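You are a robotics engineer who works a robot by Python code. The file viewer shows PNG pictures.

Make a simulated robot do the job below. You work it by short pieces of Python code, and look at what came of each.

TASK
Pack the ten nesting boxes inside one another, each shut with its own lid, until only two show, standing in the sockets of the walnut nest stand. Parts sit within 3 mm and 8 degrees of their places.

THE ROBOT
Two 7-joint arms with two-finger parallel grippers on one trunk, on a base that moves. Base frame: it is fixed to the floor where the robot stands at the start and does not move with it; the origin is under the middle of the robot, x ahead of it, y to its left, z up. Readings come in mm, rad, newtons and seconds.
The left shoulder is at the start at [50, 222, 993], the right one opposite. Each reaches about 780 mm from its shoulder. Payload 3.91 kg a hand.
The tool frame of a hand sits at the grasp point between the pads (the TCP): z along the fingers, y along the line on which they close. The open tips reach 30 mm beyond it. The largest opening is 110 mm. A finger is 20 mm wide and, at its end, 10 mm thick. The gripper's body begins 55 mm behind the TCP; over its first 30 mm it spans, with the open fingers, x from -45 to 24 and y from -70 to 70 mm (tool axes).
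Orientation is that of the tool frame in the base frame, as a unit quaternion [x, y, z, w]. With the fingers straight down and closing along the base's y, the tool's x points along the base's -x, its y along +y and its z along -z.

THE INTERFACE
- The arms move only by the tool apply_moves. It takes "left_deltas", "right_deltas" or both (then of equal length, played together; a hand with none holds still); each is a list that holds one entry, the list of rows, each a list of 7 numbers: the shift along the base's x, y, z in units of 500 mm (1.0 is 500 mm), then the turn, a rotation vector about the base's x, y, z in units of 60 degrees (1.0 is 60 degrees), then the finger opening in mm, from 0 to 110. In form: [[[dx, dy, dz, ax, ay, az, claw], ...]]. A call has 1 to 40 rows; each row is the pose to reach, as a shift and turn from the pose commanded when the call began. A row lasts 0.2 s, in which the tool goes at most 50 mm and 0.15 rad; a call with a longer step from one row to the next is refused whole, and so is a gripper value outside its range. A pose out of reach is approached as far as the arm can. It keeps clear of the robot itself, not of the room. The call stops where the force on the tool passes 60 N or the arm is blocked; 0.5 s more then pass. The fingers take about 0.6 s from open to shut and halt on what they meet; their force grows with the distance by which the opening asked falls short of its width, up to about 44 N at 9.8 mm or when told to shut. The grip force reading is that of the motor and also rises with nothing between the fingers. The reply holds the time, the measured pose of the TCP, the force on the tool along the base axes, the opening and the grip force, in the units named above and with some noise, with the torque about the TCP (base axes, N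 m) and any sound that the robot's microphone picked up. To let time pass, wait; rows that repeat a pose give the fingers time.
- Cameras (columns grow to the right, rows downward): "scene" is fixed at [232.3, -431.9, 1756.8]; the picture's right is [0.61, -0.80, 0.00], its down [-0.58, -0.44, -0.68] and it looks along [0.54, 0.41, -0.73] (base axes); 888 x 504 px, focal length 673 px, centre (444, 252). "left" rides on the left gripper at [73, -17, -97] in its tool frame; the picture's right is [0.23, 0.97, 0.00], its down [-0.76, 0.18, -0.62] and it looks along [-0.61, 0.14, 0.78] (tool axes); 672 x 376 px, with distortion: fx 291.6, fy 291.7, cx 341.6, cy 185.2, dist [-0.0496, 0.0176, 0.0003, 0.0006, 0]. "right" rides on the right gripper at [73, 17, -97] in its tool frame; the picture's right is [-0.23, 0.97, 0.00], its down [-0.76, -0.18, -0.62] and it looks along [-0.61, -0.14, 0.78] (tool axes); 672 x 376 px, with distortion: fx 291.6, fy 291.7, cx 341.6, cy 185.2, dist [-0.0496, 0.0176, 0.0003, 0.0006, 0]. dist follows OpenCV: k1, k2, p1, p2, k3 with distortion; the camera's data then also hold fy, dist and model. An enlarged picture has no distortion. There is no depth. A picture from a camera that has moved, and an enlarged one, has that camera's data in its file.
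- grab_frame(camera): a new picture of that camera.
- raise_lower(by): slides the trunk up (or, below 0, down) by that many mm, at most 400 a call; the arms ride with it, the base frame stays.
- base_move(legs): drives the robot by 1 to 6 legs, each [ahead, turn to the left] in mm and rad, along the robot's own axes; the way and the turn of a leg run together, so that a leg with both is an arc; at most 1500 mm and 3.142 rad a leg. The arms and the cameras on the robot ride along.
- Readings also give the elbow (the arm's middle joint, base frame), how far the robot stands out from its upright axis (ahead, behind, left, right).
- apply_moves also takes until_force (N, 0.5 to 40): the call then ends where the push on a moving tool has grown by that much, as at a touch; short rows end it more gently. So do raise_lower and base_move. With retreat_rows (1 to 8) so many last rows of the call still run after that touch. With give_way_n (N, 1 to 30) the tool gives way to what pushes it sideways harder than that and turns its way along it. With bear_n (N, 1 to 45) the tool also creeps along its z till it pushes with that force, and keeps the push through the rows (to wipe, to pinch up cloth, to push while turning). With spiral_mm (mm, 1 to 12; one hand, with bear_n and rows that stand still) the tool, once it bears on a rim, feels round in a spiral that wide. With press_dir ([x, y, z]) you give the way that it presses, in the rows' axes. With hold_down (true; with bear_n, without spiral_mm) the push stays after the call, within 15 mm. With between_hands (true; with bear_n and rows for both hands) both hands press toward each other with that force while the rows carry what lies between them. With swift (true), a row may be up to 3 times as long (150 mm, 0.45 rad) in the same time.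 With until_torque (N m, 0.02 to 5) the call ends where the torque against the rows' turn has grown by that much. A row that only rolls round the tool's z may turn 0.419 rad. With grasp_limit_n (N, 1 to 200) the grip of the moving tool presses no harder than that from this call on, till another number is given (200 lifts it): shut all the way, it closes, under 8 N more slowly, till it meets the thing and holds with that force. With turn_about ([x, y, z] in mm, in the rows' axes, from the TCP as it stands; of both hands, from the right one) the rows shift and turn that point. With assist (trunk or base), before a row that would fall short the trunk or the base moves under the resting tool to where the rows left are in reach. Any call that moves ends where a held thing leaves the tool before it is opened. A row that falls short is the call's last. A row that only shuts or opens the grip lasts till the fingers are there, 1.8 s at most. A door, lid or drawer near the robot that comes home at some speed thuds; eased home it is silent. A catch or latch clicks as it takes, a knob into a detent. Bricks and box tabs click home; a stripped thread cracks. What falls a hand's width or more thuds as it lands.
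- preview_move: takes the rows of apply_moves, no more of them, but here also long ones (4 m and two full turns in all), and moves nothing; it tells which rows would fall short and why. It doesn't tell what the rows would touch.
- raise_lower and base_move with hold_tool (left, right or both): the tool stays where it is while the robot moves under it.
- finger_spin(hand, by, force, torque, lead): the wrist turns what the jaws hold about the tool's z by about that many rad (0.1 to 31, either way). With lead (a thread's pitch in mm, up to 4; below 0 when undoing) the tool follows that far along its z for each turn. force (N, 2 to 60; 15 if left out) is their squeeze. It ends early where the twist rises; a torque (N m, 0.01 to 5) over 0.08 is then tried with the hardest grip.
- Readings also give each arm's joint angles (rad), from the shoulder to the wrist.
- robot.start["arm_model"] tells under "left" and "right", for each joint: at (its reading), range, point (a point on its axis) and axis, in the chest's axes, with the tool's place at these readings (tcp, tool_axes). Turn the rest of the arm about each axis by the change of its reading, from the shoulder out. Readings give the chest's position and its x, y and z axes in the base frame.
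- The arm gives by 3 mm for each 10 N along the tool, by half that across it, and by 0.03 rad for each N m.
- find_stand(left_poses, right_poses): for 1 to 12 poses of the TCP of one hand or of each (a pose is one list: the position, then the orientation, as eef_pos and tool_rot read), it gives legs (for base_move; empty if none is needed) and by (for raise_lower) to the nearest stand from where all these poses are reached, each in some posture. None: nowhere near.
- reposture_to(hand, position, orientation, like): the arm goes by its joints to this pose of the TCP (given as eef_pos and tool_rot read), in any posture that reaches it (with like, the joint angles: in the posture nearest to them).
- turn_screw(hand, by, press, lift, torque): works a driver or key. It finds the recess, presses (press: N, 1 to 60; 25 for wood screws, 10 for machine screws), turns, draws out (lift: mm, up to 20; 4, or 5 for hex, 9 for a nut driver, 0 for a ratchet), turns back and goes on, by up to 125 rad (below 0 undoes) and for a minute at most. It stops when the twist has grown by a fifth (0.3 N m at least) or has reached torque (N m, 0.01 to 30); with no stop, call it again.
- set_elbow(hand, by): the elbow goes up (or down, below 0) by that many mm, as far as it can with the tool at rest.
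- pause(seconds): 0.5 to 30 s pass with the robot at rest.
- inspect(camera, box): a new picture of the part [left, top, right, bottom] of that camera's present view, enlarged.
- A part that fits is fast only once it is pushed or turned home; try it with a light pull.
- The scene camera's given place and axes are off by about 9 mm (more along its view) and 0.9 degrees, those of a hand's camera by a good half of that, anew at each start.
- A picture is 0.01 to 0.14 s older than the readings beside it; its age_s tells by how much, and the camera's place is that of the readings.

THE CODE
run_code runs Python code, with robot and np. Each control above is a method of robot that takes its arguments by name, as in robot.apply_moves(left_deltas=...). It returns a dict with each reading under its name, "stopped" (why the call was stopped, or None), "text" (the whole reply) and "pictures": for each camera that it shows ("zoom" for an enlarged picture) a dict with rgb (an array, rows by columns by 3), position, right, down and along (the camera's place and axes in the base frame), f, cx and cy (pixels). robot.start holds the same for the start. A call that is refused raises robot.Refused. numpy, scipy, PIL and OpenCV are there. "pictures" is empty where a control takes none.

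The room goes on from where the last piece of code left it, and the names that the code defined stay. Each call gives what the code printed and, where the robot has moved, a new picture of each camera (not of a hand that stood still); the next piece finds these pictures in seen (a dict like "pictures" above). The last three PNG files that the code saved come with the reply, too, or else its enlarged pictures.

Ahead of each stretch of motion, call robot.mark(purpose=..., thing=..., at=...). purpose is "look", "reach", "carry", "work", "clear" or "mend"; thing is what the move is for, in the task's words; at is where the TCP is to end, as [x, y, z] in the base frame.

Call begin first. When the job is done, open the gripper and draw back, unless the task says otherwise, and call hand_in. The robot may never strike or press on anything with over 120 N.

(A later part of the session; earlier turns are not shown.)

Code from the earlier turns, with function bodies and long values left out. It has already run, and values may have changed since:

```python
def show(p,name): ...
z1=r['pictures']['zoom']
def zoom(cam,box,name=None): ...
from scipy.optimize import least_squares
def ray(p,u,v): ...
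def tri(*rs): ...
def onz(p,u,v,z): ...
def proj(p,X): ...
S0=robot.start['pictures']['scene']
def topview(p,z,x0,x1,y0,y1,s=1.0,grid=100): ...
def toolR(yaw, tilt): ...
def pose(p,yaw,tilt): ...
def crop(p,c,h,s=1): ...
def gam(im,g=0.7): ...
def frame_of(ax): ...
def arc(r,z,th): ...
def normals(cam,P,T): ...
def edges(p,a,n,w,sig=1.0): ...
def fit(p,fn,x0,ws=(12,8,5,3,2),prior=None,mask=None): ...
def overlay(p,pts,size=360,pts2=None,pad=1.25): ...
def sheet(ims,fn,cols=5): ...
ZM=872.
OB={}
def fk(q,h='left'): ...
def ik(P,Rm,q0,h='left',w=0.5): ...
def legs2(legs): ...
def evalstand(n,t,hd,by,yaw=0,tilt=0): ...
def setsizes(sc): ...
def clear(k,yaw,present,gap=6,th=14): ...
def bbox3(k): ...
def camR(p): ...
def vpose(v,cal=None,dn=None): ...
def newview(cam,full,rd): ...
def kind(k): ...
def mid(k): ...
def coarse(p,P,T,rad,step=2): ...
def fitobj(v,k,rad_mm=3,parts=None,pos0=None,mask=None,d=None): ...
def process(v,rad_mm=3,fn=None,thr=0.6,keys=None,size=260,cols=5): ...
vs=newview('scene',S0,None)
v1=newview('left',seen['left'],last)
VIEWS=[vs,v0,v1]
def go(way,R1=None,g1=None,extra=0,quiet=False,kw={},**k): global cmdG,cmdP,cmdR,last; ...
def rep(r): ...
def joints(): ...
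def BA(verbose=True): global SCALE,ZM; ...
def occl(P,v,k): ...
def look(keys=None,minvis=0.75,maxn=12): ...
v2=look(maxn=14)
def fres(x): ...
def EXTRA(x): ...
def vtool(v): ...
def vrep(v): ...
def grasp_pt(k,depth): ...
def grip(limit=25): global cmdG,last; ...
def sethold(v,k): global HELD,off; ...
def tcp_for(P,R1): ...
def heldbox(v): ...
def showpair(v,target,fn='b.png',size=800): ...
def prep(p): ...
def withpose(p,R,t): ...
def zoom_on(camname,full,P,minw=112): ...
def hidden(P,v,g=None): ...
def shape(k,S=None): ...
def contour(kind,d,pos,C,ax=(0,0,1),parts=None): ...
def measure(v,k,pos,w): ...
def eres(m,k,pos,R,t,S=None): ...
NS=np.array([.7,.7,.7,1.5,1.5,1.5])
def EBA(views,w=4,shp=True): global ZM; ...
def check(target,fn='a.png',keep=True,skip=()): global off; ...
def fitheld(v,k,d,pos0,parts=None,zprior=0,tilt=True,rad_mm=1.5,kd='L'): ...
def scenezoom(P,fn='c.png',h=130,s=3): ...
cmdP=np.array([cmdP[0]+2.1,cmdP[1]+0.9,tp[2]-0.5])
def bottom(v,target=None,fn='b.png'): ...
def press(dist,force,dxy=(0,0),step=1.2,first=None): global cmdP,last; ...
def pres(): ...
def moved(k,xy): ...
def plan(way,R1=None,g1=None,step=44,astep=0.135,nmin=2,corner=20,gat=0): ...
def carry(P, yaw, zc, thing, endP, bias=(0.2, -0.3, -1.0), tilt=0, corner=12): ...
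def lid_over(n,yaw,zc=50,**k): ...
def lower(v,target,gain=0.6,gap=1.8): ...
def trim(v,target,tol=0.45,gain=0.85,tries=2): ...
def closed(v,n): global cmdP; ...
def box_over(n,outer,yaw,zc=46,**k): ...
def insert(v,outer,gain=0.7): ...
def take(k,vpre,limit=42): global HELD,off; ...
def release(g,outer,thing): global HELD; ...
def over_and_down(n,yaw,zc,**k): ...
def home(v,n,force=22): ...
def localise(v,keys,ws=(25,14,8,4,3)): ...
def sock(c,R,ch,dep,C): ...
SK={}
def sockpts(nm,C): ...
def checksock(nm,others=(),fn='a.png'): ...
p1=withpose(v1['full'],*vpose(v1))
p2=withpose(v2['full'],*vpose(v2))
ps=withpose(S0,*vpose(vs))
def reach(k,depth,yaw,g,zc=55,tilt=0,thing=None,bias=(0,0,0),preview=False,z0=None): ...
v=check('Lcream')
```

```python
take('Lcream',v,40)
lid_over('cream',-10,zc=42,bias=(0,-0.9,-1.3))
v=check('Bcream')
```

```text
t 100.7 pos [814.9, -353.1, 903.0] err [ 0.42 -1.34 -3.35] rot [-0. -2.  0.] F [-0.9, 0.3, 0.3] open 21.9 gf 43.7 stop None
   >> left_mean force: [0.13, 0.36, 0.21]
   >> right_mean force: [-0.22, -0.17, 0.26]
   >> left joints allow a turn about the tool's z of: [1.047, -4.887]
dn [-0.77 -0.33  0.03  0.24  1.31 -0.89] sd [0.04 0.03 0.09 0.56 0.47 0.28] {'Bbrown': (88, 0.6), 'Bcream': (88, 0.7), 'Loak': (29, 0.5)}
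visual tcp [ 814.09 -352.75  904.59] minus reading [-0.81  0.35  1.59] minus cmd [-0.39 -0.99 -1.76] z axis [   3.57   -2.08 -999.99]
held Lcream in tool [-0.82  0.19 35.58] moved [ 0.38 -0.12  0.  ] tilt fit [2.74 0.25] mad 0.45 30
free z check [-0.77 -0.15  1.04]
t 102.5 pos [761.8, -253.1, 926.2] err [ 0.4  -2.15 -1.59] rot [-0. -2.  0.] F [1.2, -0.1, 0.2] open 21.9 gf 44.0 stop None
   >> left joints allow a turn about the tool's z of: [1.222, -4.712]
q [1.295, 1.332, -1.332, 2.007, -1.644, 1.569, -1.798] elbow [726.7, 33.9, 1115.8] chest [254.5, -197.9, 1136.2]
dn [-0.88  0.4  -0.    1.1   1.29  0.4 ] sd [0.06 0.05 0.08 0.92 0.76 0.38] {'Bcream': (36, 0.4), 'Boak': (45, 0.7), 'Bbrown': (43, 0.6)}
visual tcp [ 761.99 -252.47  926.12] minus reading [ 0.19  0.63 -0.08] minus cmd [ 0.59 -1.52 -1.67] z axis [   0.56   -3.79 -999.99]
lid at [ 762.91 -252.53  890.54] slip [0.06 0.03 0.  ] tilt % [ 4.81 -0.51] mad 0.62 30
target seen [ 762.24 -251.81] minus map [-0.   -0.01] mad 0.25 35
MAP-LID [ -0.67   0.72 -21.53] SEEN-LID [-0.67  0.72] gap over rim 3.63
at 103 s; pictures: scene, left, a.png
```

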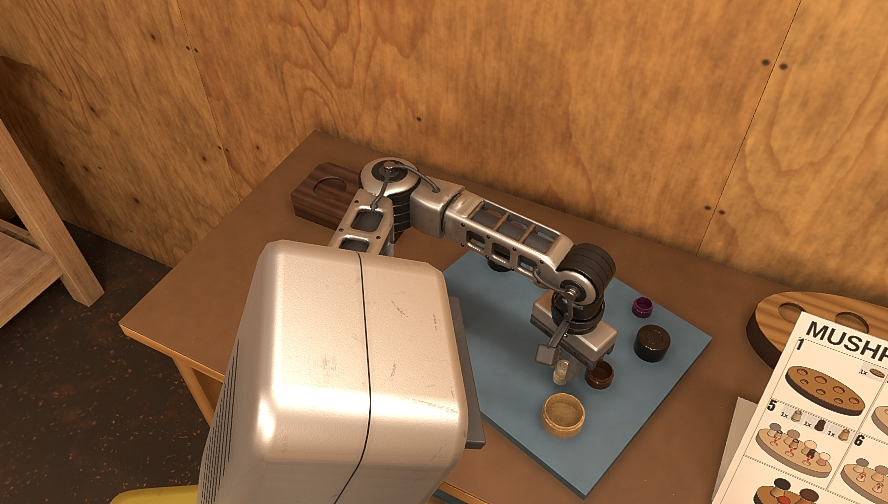

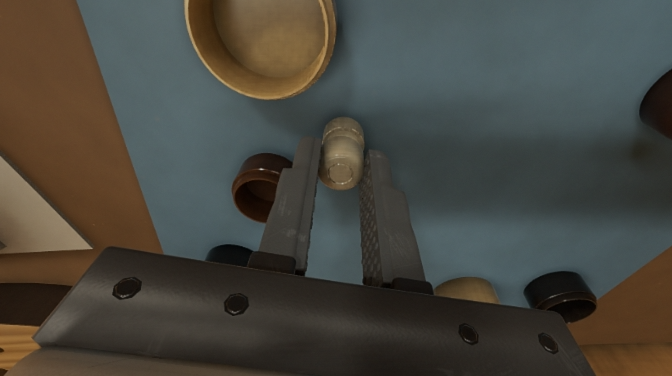

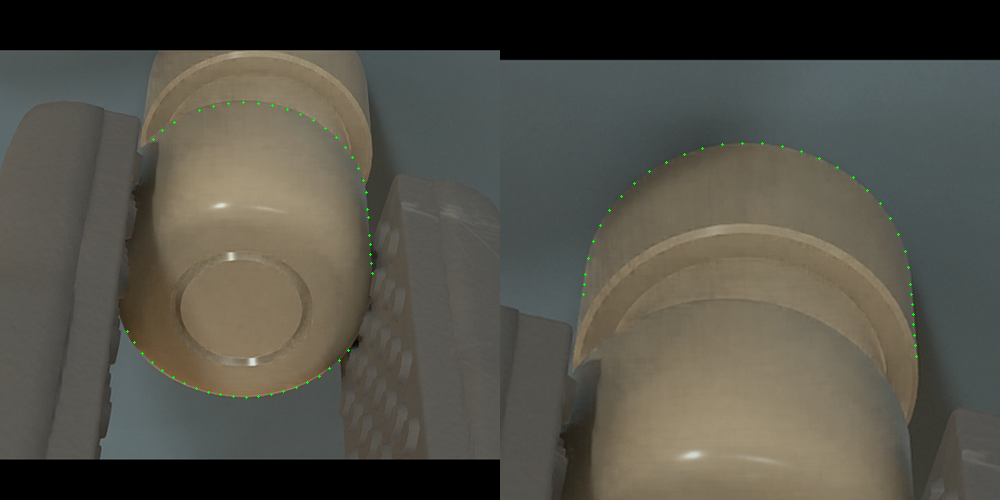

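```python
v,e=trim(v,'Bcream',tol=0.6,tries=1,gain=0.65)
if e<0.65: v,r=home(v,'cream',22)
```

```text
t 103.3 pos [761.5, -251.6, 923.1] err [ 0.54 -1.12 -2.36] rot [-0. -2.  2.] F [-0.4, 0.6, -0.3] open 21.9 gf 44.0 stop None
   >> left joints allow a turn about the tool's z of: [1.222, -4.712]
dn [ 0.14 -0.58 -1.31  0.23 -1.   -1.27] sd [0.06 0.04 0.12 0.92 1.05 0.47] {'Bcream': (31, 0.2), 'Boak': (47, 2.6), 'Bbrown': (42, 3.1)}
visual tcp [ 761.46 -251.61  922.85] minus reading [-0.04 -0.01 -0.25] minus cmd [ 0.49 -1.13 -2.61] z axis [   4.42    0.53 -999.99]
lid at [ 762.48 -251.54  887.28] slip [0.02 0.   0.  ] tilt % [ 3.6  -1.25] mad 0.5 34
target seen [ 762.22 -251.81] minus map [-0.02 -0.01] mad 0.08 31
MAP-LID [ -0.24  -0.26 -18.26] SEEN-LID [-0.25 -0.27] gap over rim 0.36
t 106.8 pos [762.2, -253.0, 915.3] err [ 1.39 -2.36 -0.8 ] rot [ -5. -12.   2.] F [0.2, -0.3, 3.4] open 21.9 gf 43.7 stop stopped in row 15 (left hand): the force on the tool changed by as much as was asked; the commanded pose now lies on the row's line, as far along as the tool got
   >> left joints allow a turn about the tool's z of: [1.222, -4.712]
   >> heard: snap
   >> stopped in row 15 (left hand): the force on the tool changed by as much as was asked; the commanded pose now lies on the row's line, as far along as the tool got
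dn [-0.17 -0.12 -0.06 -0.44 -1.11  1.51] sd [0.11 0.05 0.11 1.07 1.05 0.58] {'Boak': (48, 4.2), 'Bbrown': (41, 1.2)}
visual tcp [ 761.67 -251.69  917.09] minus reading [-0.53  1.31  1.79] minus cmd [ 0.86 -1.05  0.99] z axis [  10.     -6.24 -999.93]
lid at [ 762.95 -251.82  881.52] slip [0.09 0.04 0.  ] tilt % [ 5.11 -1.24] mad 0.93 25
target seen [ 762.12 -252.03] minus map [-0.12 -0.23] mad 0.11 26
MAP-LID [ -0.71   0.02 -12.51] SEEN-LID [-0.83 -0.21] gap over rim -5.39
at 107 s; pictures: scene, left, a.png, b.png
```

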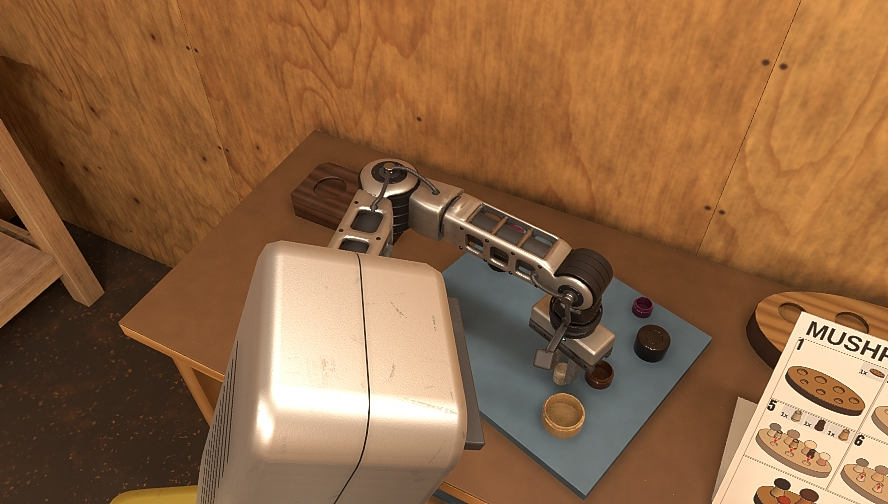

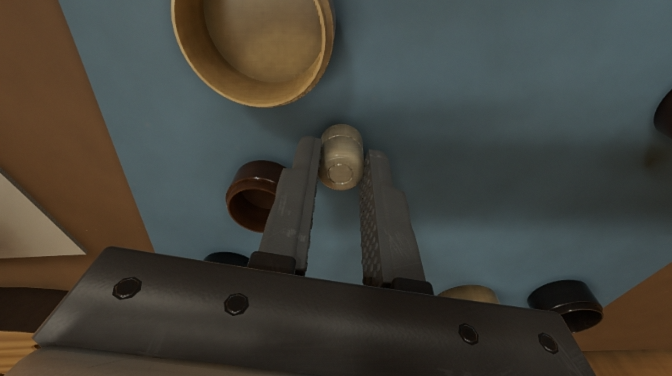

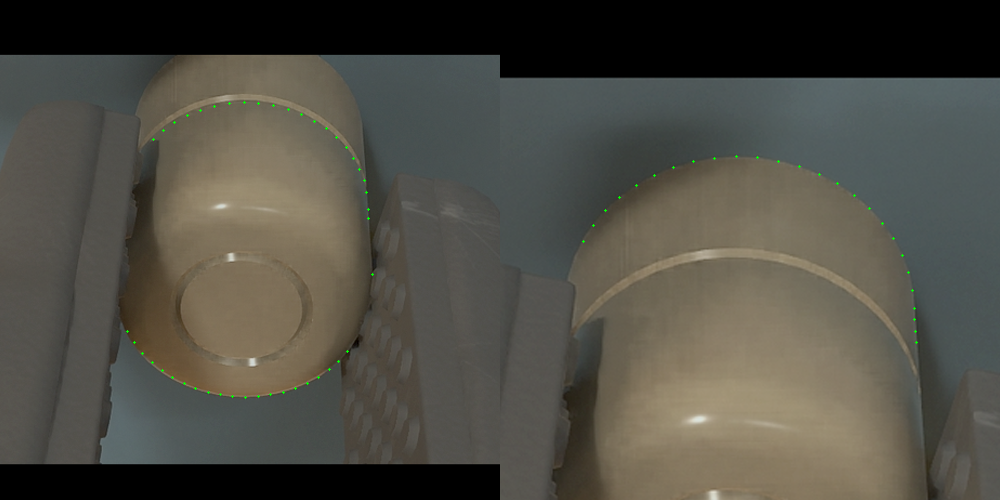

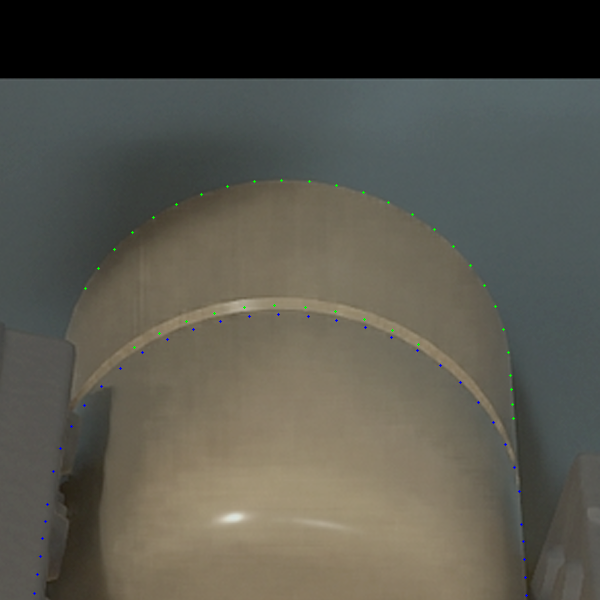

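```python
closed(v,'cream')
box_over('cream','purple',5,zc=50,bias=(0,-0.9,-1.2))
v=check('Bpurple'); bottom(v,'Bpurple')
```

```text
lid in tool [-0.82  0.19 35.58] -> [-0.59  0.13 35.19] mad 0.52 35 lid-body [0.5  0.15]
t 109.5 pos [953.5, -293.2, 941.2] err [-0.33 -0.74 -1.  ] rot [ 0. -2.  5.] F [0.1, 0.7, -0.5] open 21.9 gf 44.2 stop None
   >> left joints allow a turn about the tool's z of: [0.698, -5.236]
q [1.414, 0.913, -1.272, 0.946, -1.752, 1.653, -2.189] elbow [753.5, -87.6, 1109.1] chest [254.9, -196.4, 1138.3]
dn [ 0.33 -0.3   0.03  1.8  -0.85  0.04] sd [0.08 0.03 0.11 0.45 0.85 0.19] {'Bpurple': (64, 0.4), 'Loak': (61, 0.5), 'Lpurple': (55, 1.2)}
visual tcp [ 954.11 -292.45  942.09] minus reading [0.61 0.75 0.89] minus cmd [ 0.27  0.   -0.11] z axis [    1.83     0.98 -1000.  ]
lid at [ 954.75 -292.34  906.9 ] slip [ 0.01 -0.11  0.  ] tilt % [5.18 0.33] mad 0.56 35
target seen [ 954.41 -293.18] minus map [-0. -0.] mad 0.17 62
MAP-LID [ -0.34  -0.83 -37.89] SEEN-LID [-0.34 -0.83] gap over rim 4.59
box bottom [ 954.21 -292.45  894.  ] minus lid [-0.54 -0.11] mad 0.18 22
MAP-BOTTOM [  0.2   -0.72 -24.99]
at 110 s; pictures: scene, left, a.png, b.png
```

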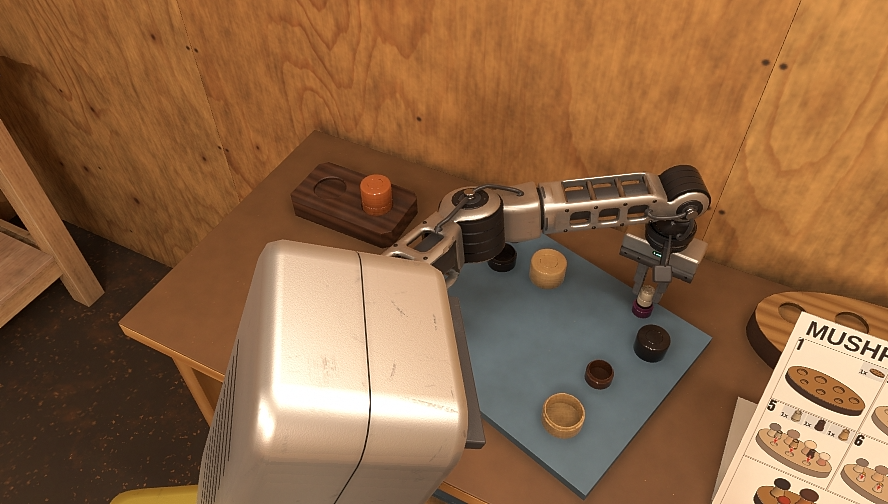

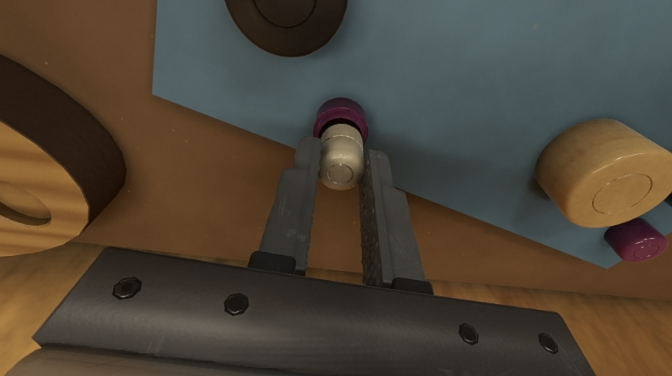

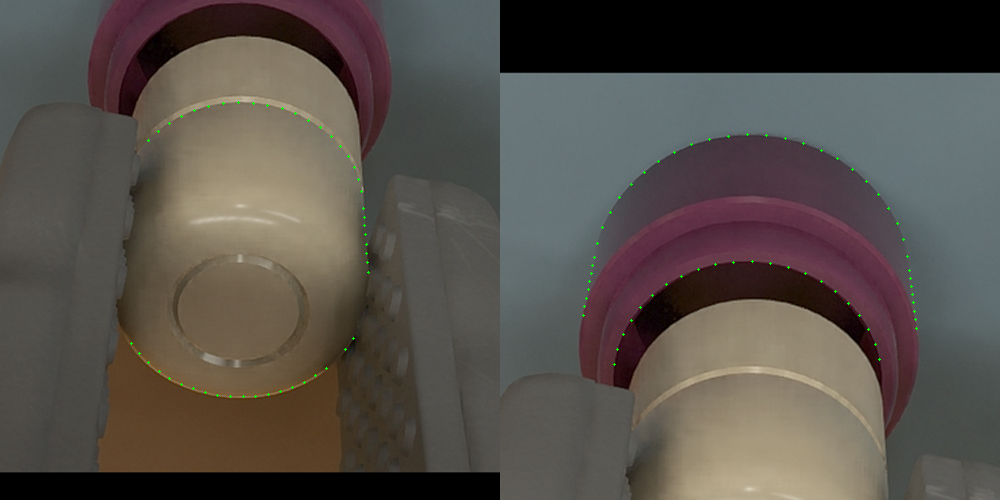

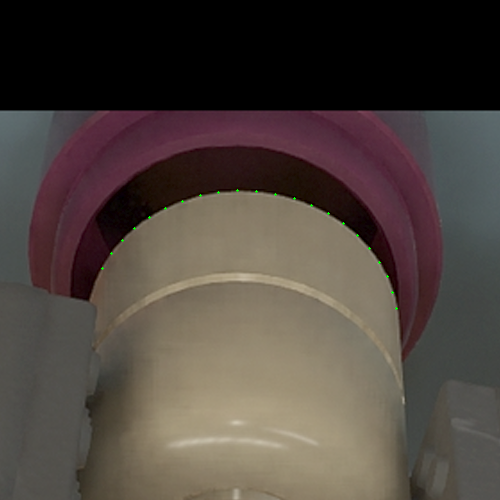

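```python
v['bot'][2]-=0.5
v=insert(v,'Bpurple',0.45)
if v['h']<4.4:
    moved('Bpurple',v['tgt'])
    reach('Lpurple',15.5,15,43,zc=56,bias=np.array([0.1,-0.7,-1.3]),preview=True)
    release(36,'Bpurple','shut cream box')
    reach('Lpurple',15.5,15,43,zc=56,bias=np.array([0.1,-0.7,-1.3]))
    v=check('Lpurple','b.png')
```

```text
t 111.4 pos [953.9, -294.2, 919.2] err [ 0.1  -1.39 -1.51] rot [ 0. -2.  5.] F [-0.3, 0.8, 1.9] open 21.9 gf 43.4 stop None
   >> left joints allow a turn about the tool's z of: [0.698, -5.236]
dn [-0.65 -0.01 -0.17 -0.06 -0.21  0.49] sd [0.2  0.15 0.22 1.09 1.12 1.13] {'Loak': (49, 0.6)}
visual tcp [ 953.67 -294.05  920.23] minus reading [-0.23  0.15  1.03] minus cmd [-0.13 -1.24 -0.48] z axis [   -0.45     1.43 -1000.  ]
lid at [ 954.43 -293.83  885.04] slip [ 0.2  -0.02  0.  ] tilt % [-24.02 -13.38] mad 0.46 32
target seen [ 954.14 -293.4 ] minus map [-0.26 -0.23] mad 0.16 42
MAP-LID [ -0.02   0.66 -16.03] SEEN-LID [-0.28  0.43] gap over rim -17.27
box bottom over mat 3.13
every row is in reach
t 112.0 pos [953.3, -296.3, 918.1] err [-0.5  -3.49 -2.61] rot [ 0. -2.  5.] F [0.0, -0.5, 0.8] open 36.1 gf 0.1 stop None
   >> left_mean force: [-0.2, -0.05, 1.07]
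   >> right_mean force: [0.04, -0.23, 0.05]
   >> left joints allow a turn about the tool's z of: [0.698, -5.236]
t 115.3 pos [969.7, -34.8, 905.8] err [-0.52 -1.87 -1.55] rot [-3. -6.  5.] F [0.5, 0.7, -0.1] open 42.8 gf 0.1 stop None
   >> left joints allow a turn about the tool's z of: [0.524, -5.411]
q [1.175, 1.496, -1.279, 1.115, -1.552, 1.457, -2.414] elbow [701.6, 76.9, 1124.8] chest [254.9, -196.4, 1138.3]
dn [ 1.21 -0.53 -0.4  -0.59  3.27  0.06] sd [0.05 0.04 0.08 1.14 0.83 0.59] {'Lpurple': (70, 0.8), 'Bblack': (31, 1.0)}
visual tcp [969.98 -34.04 905.98] minus reading [0.28 0.76 0.18] minus cmd [-0.24 -1.11 -1.37] z axis [   3.5    -2.79 -999.99]
target seen [970.35 -33.62] minus map [0.04 0.01] mad 0.36 70
TARGET-TCP [0.37 0.41] tips over mat 6.97
at 115 s; pictures: scene, left, a.png, b.png
```

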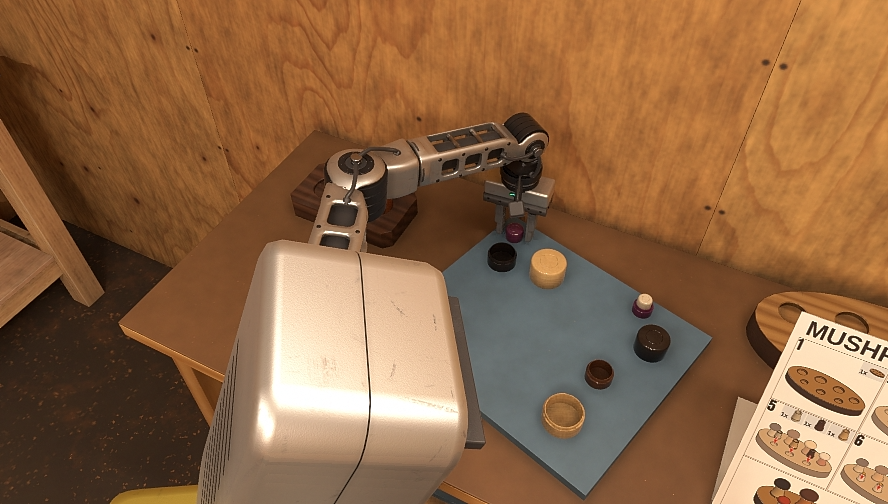

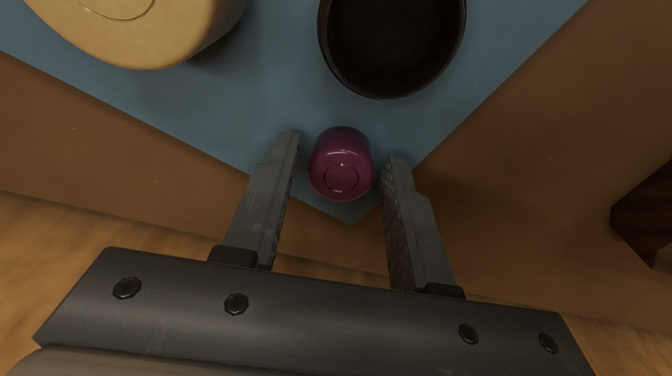

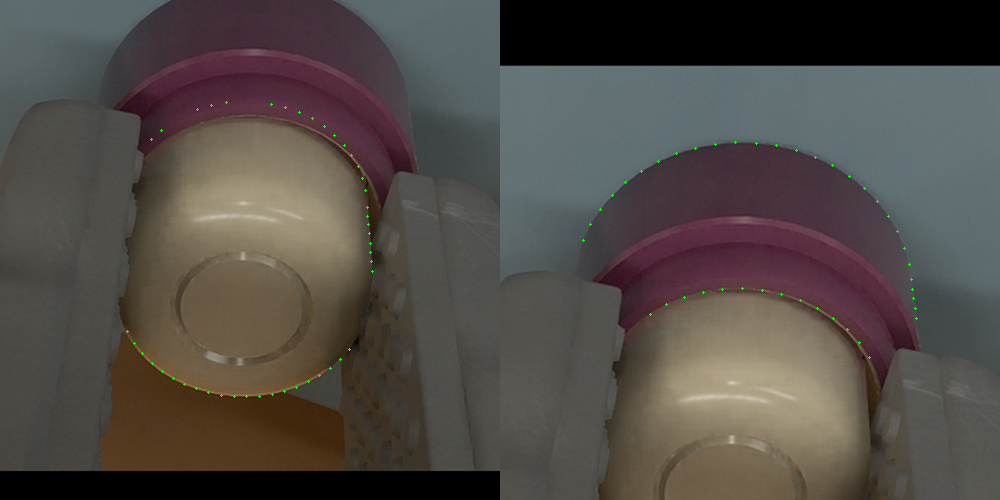

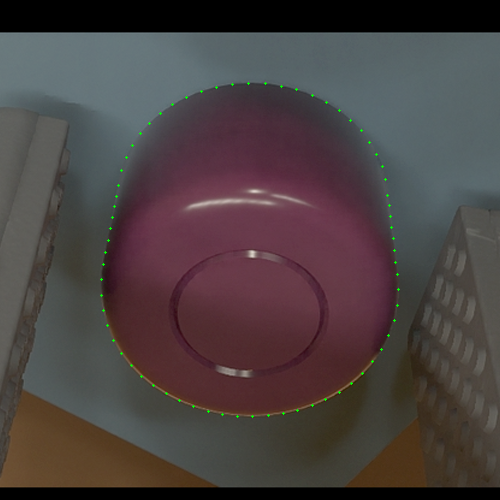

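```python
pz1=withpose(z1,*vpose(vs))
MC=np.array([onz(pz1,*uv,ZM)[:2] for uv in [(165,212),(391,25),(721,229),(509,489)]]); MZ=ZM; print(MC)
def matpts(MC,z,n=50):
    P=[];T=[]
    for i in range(4):
        a,b=MC[i],MC[(i+1)%4]; t=np.linspace(0.02,0.98,n)[:,None]
        P.append(np.c_[a+t*(b-a),np.full(n,z)]);T.append(np.tile(np.r_[(b-a)/np.linalg.norm(b-a),0],(n,1)))
    return np.vstack(P),np.vstack(T)
def matmeas(v,w):
    p=withpose(v['full'],*vpose(v)); P,T=matpts(MC,MZ); d=P-p['position']; rg=np.linalg.norm(d,axis=1)
    m=((d@p['along'])/rg>0.6)&(rg<450); idx=np.where(m)[0]
    if len(idx)==0: return None
    a=proj(p,P[idx]); idx=idx[(a[:,0]>8)&(a[:,0]<664)&(a[:,1]>8)&(a[:,1]<368)]
    if len(idx)==0: return None
    idx=idx[~hidden(P[idx],v)&~occl(P[idx],v,'')]
    if len(idx)==0: return None
    a,n=normals(p,P[idx],T[idx]); e,ok,st=edges(p,a,n,w,sig=0.7)
    return dict(idx=idx[ok],e=e[ok],n=n[ok],K={k:b for k,b in v['full'].items() if k not in('rgb','_g','_g2')})
def matres(m,R,t,MC_=None,z=None):
    if m is None or len(m['idx'])==0: return np.zeros(0)
    P=matpts(MC if MC_ is None else MC_,MZ if z is None else z)[0][m['idx']]
    return ((proj(withpose(m['K'],R,t),P)-m['e'])*m['n']).sum(1)/0.2
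good=[u for u in VIEWS[3:] if len(u['use'])>=5]
for w in(4,2):
    ms=[(matmeas(u,w),vpose(u)) for u in good]
    s=least_squares(lambda x:np.concatenate([matres(m,*ps,x[:8].reshape(4,2),x[8]) for m,ps in ms]),np.r_[MC.ravel(),MZ],loss='cauchy',f_scale=1.5)
    MC=s.x[:8].reshape(4,2);MZ=s.x[8]; print(MC.ravel(),MZ,len(s.fun),np.median(np.abs(s.fun)))
def localise(v,keys,ws=(25,14,8,4,3)):
    for w in ws:
        M={k:measure(v,k,OB[k]['pos'],w) for k in keys}; c=max(2,w/3); mm=matmeas(v,max(2,w//5))
        def res(dn):
            R,t=vpose(v,dn=dn); r=np.concatenate([eres(M[k],k,OB[k]['pos'],R,t) for k in keys]+[matres(mm,R,t)])
            r=np.sign(r)*c*np.sqrt(2*(np.sqrt(1+(r/c)**2)-1) if w>10 else np.log1p((r/c)**2))
            return np.r_[r,2.5*dn/NS]
        s=least_squares(res,v['dn'],jac='3-point'); v['dn']=s.x
    R,t=vpose(v); sd=2*np.sqrt(np.diag(np.linalg.inv(s.jac.T@s.jac))); mr=matres(mm,R,t)
    print('dn',v['dn'],'sd',sd,{k:(int(M[k]['ok'].sum()),round(float(np.median(np.abs(eres(M[k],k,OB[k]['pos'],R,t)))),1)) for k in keys if M[k]['ok'].any()},'mat',len(mr),np.median(np.abs(mr)).round(1) if len(mr) else '')
    v['use']={k:OB[k].get('id',k) for k in keys}
v=check('Lpurple','b.png',keep=False)
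```

```text
[[ 666.8    33.73]
 [1015.96   -1.43]
 [ 971.86 -407.2 ]
 [ 625.47 -368.61]]
[ 668.84   36.57 1016.86   -0.31  973.77 -407.18  625.83 -370.43] 868.5501099923205 550 0.3211214714869239
[ 669.19   36.53 1016.91   -0.27  973.79 -407.2   625.36 -370.4 ] 868.5230608609558 549 0.3401275032605647
dn [ 1.09 -0.52 -0.09 -2.11  1.8   1.12] sd [0.05 0.04 0.08 0.67 0.76 0.47] {'Lpurple': (69, 1.5), 'Bblack': (31, 0.9)} mat 36 0.9
visual tcp [969.85 -34.03 906.29] minus reading [0.15 0.77 0.49] minus cmd [-0.37 -1.1  -1.07] z axis [   4.97   -4.31 -999.98]
target seen [970.41 -33.59] minus map [0.09 0.04] mad 0.46 69
TARGET-TCP [0.56 0.44] tips over mat 7.27
at 115 s; pictures: b.png
```

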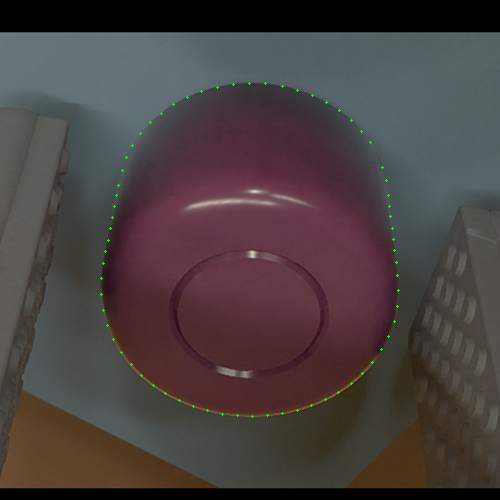

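```python
def over_and_down(n,yaw,zc,**k):
    lid_over(n,yaw,zc=zc,**k); t='B'+n
    v=check(t,keep=False,skip=[t]); sh=np.linalg.norm(v['tgt']-OB[t]['pos'][:2])
    if sh<0.6:
        moved(t,v['tgt'])
        if np.linalg.norm(v['tgt']-v['lid'][:2])<2.5:
            lower(v,t,0.55,gap=2.2); v=check(t,keep=False)
    return v
take('Lpurple',v,42)
v=over_and_down('purple',10,55,bias=(0,-0.8,-1.0))
```

```text
t 116.1 pos [969.6, -34.9, 905.7] err [-0.62 -1.97 -1.65] rot [-3. -6.  5.] F [-1.4, -0.3, 0.2] open 30.8 gf 44.0 stop None
   >> left_mean force: [-0.09, -0.06, -0.16]
   >> right_mean force: [-0.18, 0.07, -0.31]
   >> left joints allow a turn about the tool's z of: [0.524, -5.411]
visual tcp [969.85 -34.03 906.29] minus reading [0.15 0.77 0.49] minus cmd [-0.37 -1.1  -1.07] z axis [   4.97   -4.31 -999.98]
held Lpurple in tool [-0.83  0.04 37.28] moved [ 0.51 -0.3   0.  ] tilt fit [1.86 0.01] mad 0.59 36
free z check [-0.6  -0.2   1.19]
t 119.2 pos [952.6, -293.1, 943.0] err [-0.73 -0.31 -1.82] rot [ 1. -8. -0.] F [0.5, 0.3, -0.3] open 30.8 gf 44.2 stop None
   >> left joints allow a turn about the tool's z of: [0.873, -5.061]
q [1.41, 0.916, -1.264, 0.96, -1.759, 1.658, -2.096] elbow [749.8, -86.8, 1110.0] chest [255.1, -198.0, 1138.0]
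dn [ 0.56  1.18 -0.01  1.85  0.45  0.42] sd [0.1  0.09 0.07 0.51 0.82 0.45] {'Loak': (70, 0.8)} mat 50 0.2
visual tcp [ 952.81 -293.09  944.24] minus reading [0.21 0.01 1.24] minus cmd [-0.52 -0.3  -0.58] z axis [   6.11    1.56 -999.98]
lid at [ 953.75 -292.81  906.97] slip [-0.1   0.03  0.  ] tilt % [2.75 1.31] mad 0.23 49
target seen [ 954.17 -293.44] minus map [ 0.03 -0.04] mad 0.22 60
MAP-LID [  0.4   -0.59 -37.96] SEEN-LID [ 0.42 -0.63] gap over rim 17.56
t 120.5 pos [954.3, -294.5, 927.6] err [ 0.74 -1.37 -1.87] rot [ 1. -8. -0.] F [0.3, -0.2, 0.3] open 30.8 gf 44.2 stop None
   >> left joints allow a turn about the tool's z of: [0.873, -5.061]
dn [ 0.08 -0.41  0.26  1.87 -0.3  -0.26] sd [0.06 0.04 0.07 0.36 0.77 0.29] {'Bpurple': (36, 0.3), 'Loak': (62, 0.9)} mat 49 0.1
visual tcp [ 953.13 -293.73  928.69] minus reading [-1.17  0.77  1.09] minus cmd [-0.43 -0.59 -0.78] z axis [   5.11    1.53 -999.99]
lid at [ 954.   -293.46  891.42] slip [-0.14  0.02  0.  ] tilt % [1.37 0.21] mad 0.24 49
target seen [ 954.18 -293.44] minus map [0.01 0.  ] mad 0.09 34
MAP-LID [  0.17   0.02 -22.4 ] SEEN-LID [0.18 0.03] gap over rim 2.0
at 121 s; pictures: scene, left, a.png
```

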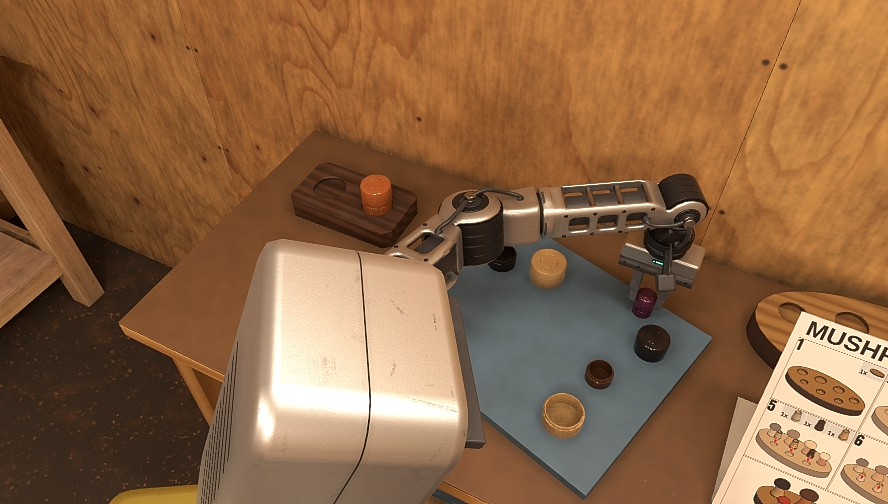

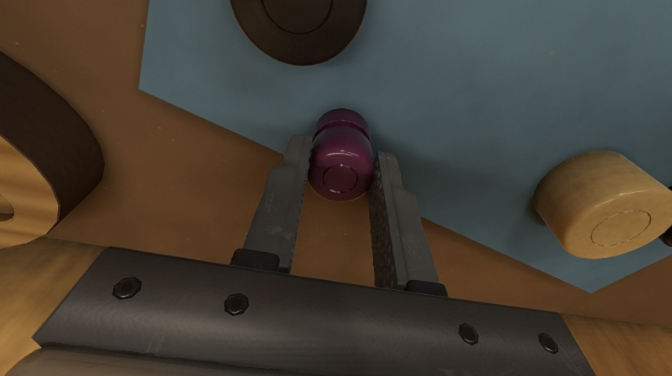

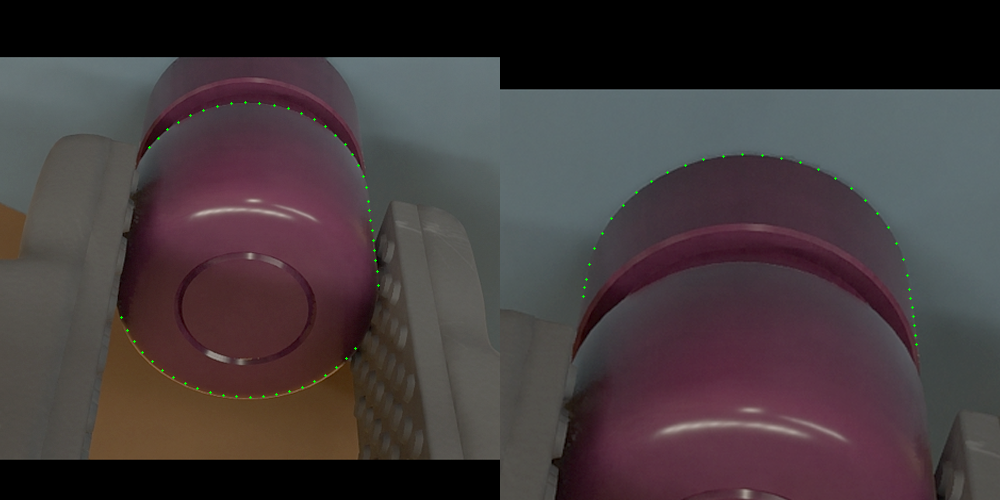

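```python
v,r=home(v,'purple',22)
```

```text
t 124.7 pos [954.6, -295.1, 918.8] err [ 0.93 -1.98 -0.8 ] rot [-7. -9. -0.] F [0.5, 0.3, 4.4] open 30.6 gf 43.8 stop stopped in row 18 (left hand): the force on the tool changed by as much as was asked; the commanded pose now lies on the row's line, as far along as the tool got
   >> left joints allow a turn about the tool's z of: [0.873, -5.061]
   >> heard: snap
   >> stopped in row 18 (left hand): the force on the tool changed by as much as was asked; the commanded pose now lies on the row's line, as far along as the tool got
dn [-0.06  0.16 -0.44  0.72  0.31 -1.23] sd [0.09 0.08 0.07 0.5  0.83 0.47] {'Loak': (54, 0.7)} mat 46 0.1
visual tcp [ 954.92 -294.59  919.71] minus reading [0.32 0.51 0.91] minus cmd [ 1.25 -1.47  0.11] z axis [   8.08   -7.7  -999.94]
lid at [ 956.83 -294.2   882.44] slip [0.79 0.49 0.  ] tilt % [3.9  0.37] mad 1.98 22
target seen [ 955.53 -294.97] minus map [ 1.36 -1.54] mad 0.12 27
MAP-LID [ -2.65   0.76 -13.42] SEEN-LID [-1.3  -0.77] gap over rim -6.98
at 125 s; pictures: scene, left, a.png, b.png
```

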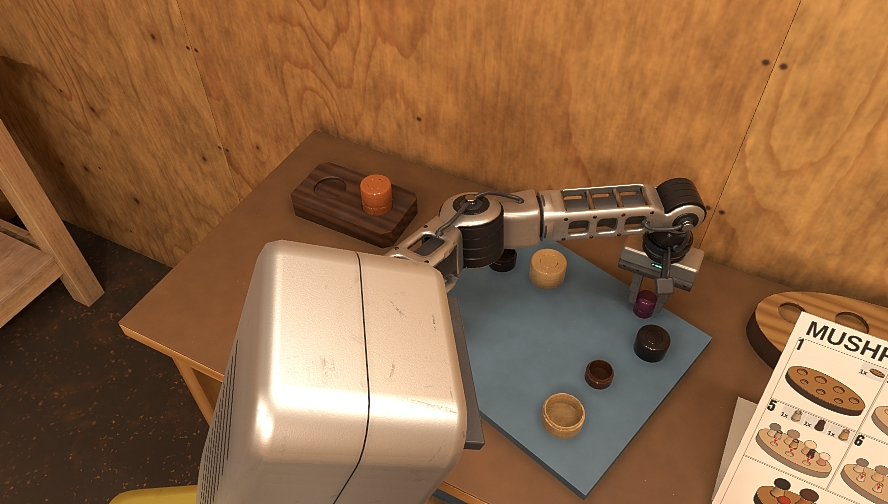

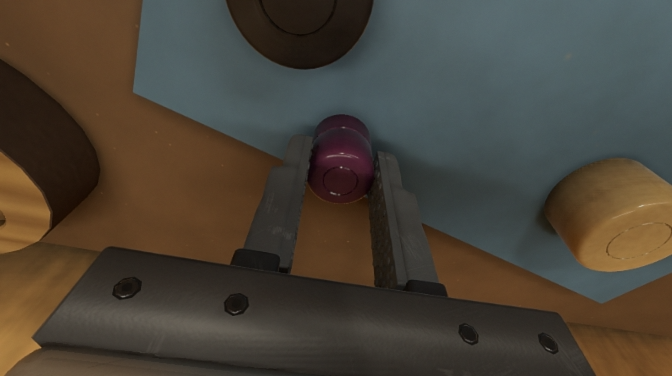

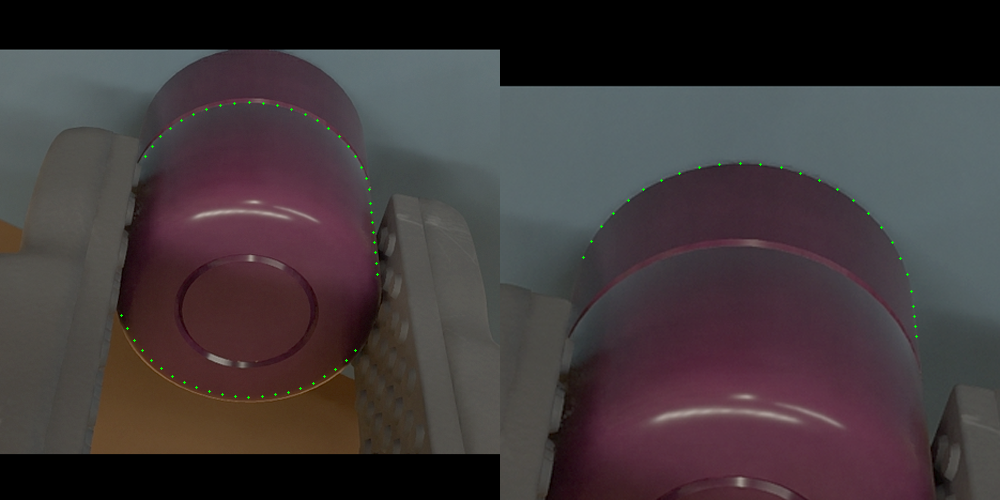

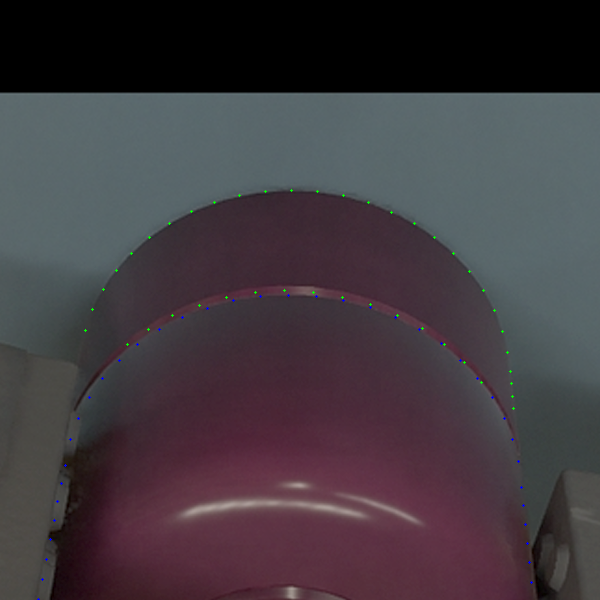

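```python
closed(v,'purple')
box_over('purple','brown',10,zc=50,bias=(-0.2,-0.9,-1.2))
v=check('Bbrown',keep=False); bottom(v,'Bbrown')
```

```text
lid in tool [-0.83  0.04 37.28] -> [-0.62  0.14 35.3 ] mad 0.7 46 lid-body [0.27 0.36]
t 127.1 pos [796.5, -297.3, 946.0] err [-1.25 -1.04 -1.31] rot [-6. -3. -0.] F [0.5, 0.1, 0.4] open 30.6 gf 43.8 stop None
   >> left joints allow a turn about the tool's z of: [1.396, -4.538]
q [1.293, 1.157, -1.227, 1.78, -1.665, 1.674, -1.517] elbow [742.3, -16.4, 1104.0] chest [255.1, -198.0, 1138.0]
dn [-0.67  0.51 -0.37  0.12 -0.56 -1.29] sd [0.05 0.03 0.09 0.32 0.75 0.41] {'Bbrown': (63, 0.4), 'Lblack': (28, 0.7)} mat 43 0.7
visual tcp [ 796.91 -296.38  945.62] minus reading [ 0.41  0.92 -0.38] minus cmd [-0.84 -0.11 -1.69] z axis [   3.74   -4.49 -999.98]
lid at [ 797.79 -296.34  910.33] slip [ 0.16 -0.04  0.  ] tilt % [1.68 1.08] mad 0.22 52
target seen [ 798.14 -296.93] minus map [ 0.   -0.01] mad 0.16 59
MAP-LID [  0.35  -0.58 -41.32] SEEN-LID [ 0.35 -0.59] gap over rim 3.01
box bottom [ 797.28 -296.63  894.93] minus lid [-0.51 -0.29] mad 0.12 24
MAP-BOTTOM [  0.86  -0.29 -25.91]
at 127 s; pictures: scene, left, a.png, b.png
```

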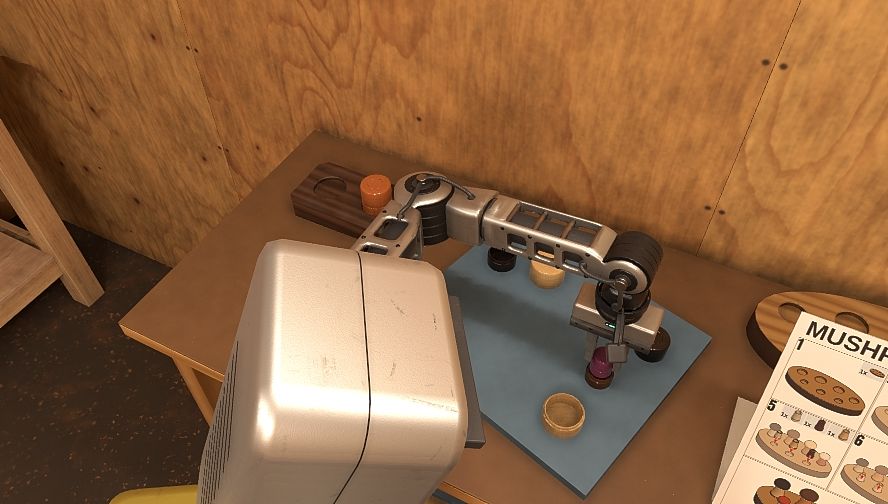

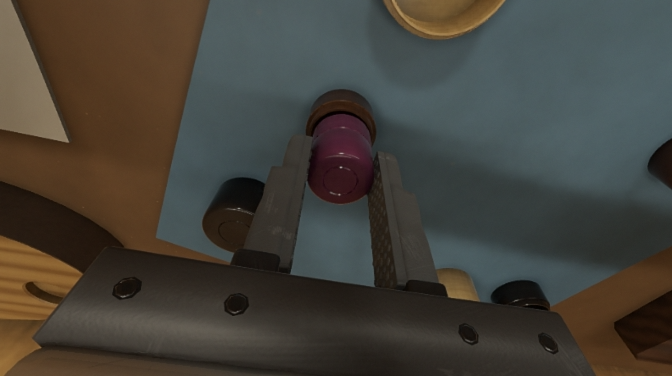

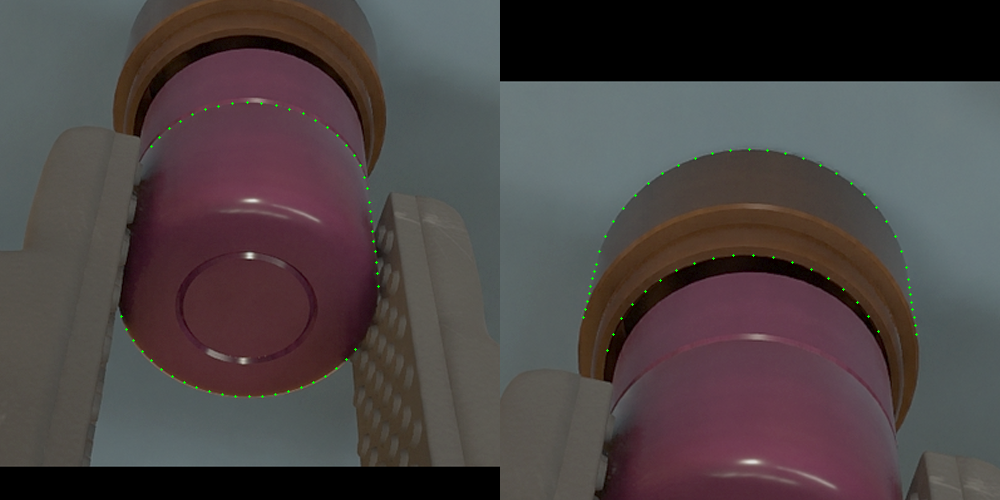

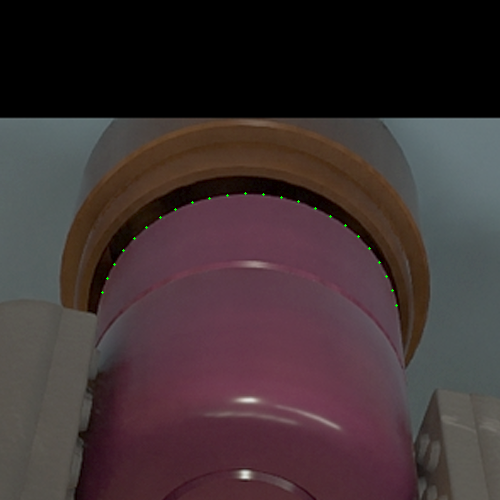

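```python
v=insert(v,'Bbrown',0.45)
if v['h']<4.4:
    moved('Bbrown',v['tgt'])
    release(44,'Bbrown','shut purple box')
    reach('Lbrown',20,10,52,zc=56,bias=np.array([-0.2,-0.9,-1.3]))
    v=check('Lbrown','b.png',keep=False)
```

```text
t 129.0 pos [797.7, -296.4, 922.8] err [-0.32  0.07 -1.6 ] rot [-6. -3. -0.] F [0.4, -0.2, 0.9] open 30.6 gf 44.1 stop None
   >> left joints allow a turn about the tool's z of: [1.396, -4.538]
dn [-0.45  0.56 -0.37  2.92 -0.96  0.09] sd [0.05 0.07 0.14 0.61 1.05 0.73] {'Boak': (29, 1.5)} mat 31 0.4
visual tcp [ 797.22 -296.69  922.4 ] minus reading [-0.48 -0.29 -0.4 ] minus cmd [-0.81 -0.22 -2.  ] z axis [   5.42   -2.18 -999.98]
lid at [ 798.16 -296.49  887.1 ] slip [0.16 0.03 0.  ] tilt % [-12.56  -6.22] mad 0.43 36
target seen [ 797.69 -297.64] minus map [-0.45 -0.72] mad 0.45 48
MAP-LID [ -0.02  -0.43 -18.09] SEEN-LID [-0.47 -1.15] gap over rim -20.21
box bottom over mat 2.69
t 129.6 pos [797.4, -296.2, 922.6] err [-0.62  0.27 -1.8 ] rot [-4. -4. -0.] F [0.4, 0.0, 0.4] open 43.7 gf 0.0 stop None
   >> left_mean force: [0.18, -0.03, 0.51]
   >> right_mean force: [0.05, -0.35, 0.13]
   >> left joints allow a turn about the tool's z of: [1.396, -4.538]
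t 132.7 pos [724.0, -73.1, 906.5] err [-0.44 -2.58 -1.86] rot [-4. -2. -0.] F [0.1, 0.2, -0.1] open 51.5 gf 0.0 stop None
   >> left joints allow a turn about the tool's z of: [1.222, -4.712]
q [1.204, 2.019, -1.489, 2.314, -1.627, 1.278, -1.806] elbow [594.2, 171.0, 1180.5] chest [254.6, -196.5, 1139.1]
dn [ 0.12 -0.42 -0.59 -0.96 -0.27 -2.09] sd [0.06 0.04 0.07 0.77 1.14 0.97] {'Lbrown': (69, 0.5)} mat 26 0.6
visual tcp [724.04 -72.59 907.92] minus reading [0.04 0.51 1.42] minus cmd [-0.4  -2.06 -0.43] z axis [   2.95   -3.52 -999.99]
target seen [724.26 -71.43] minus map [ 0.02 -0.01] mad 0.17 70
TARGET-TCP [0.23 1.15] tips over mat 8.91
at 133 s; pictures: scene, left, a.png, b.png
```

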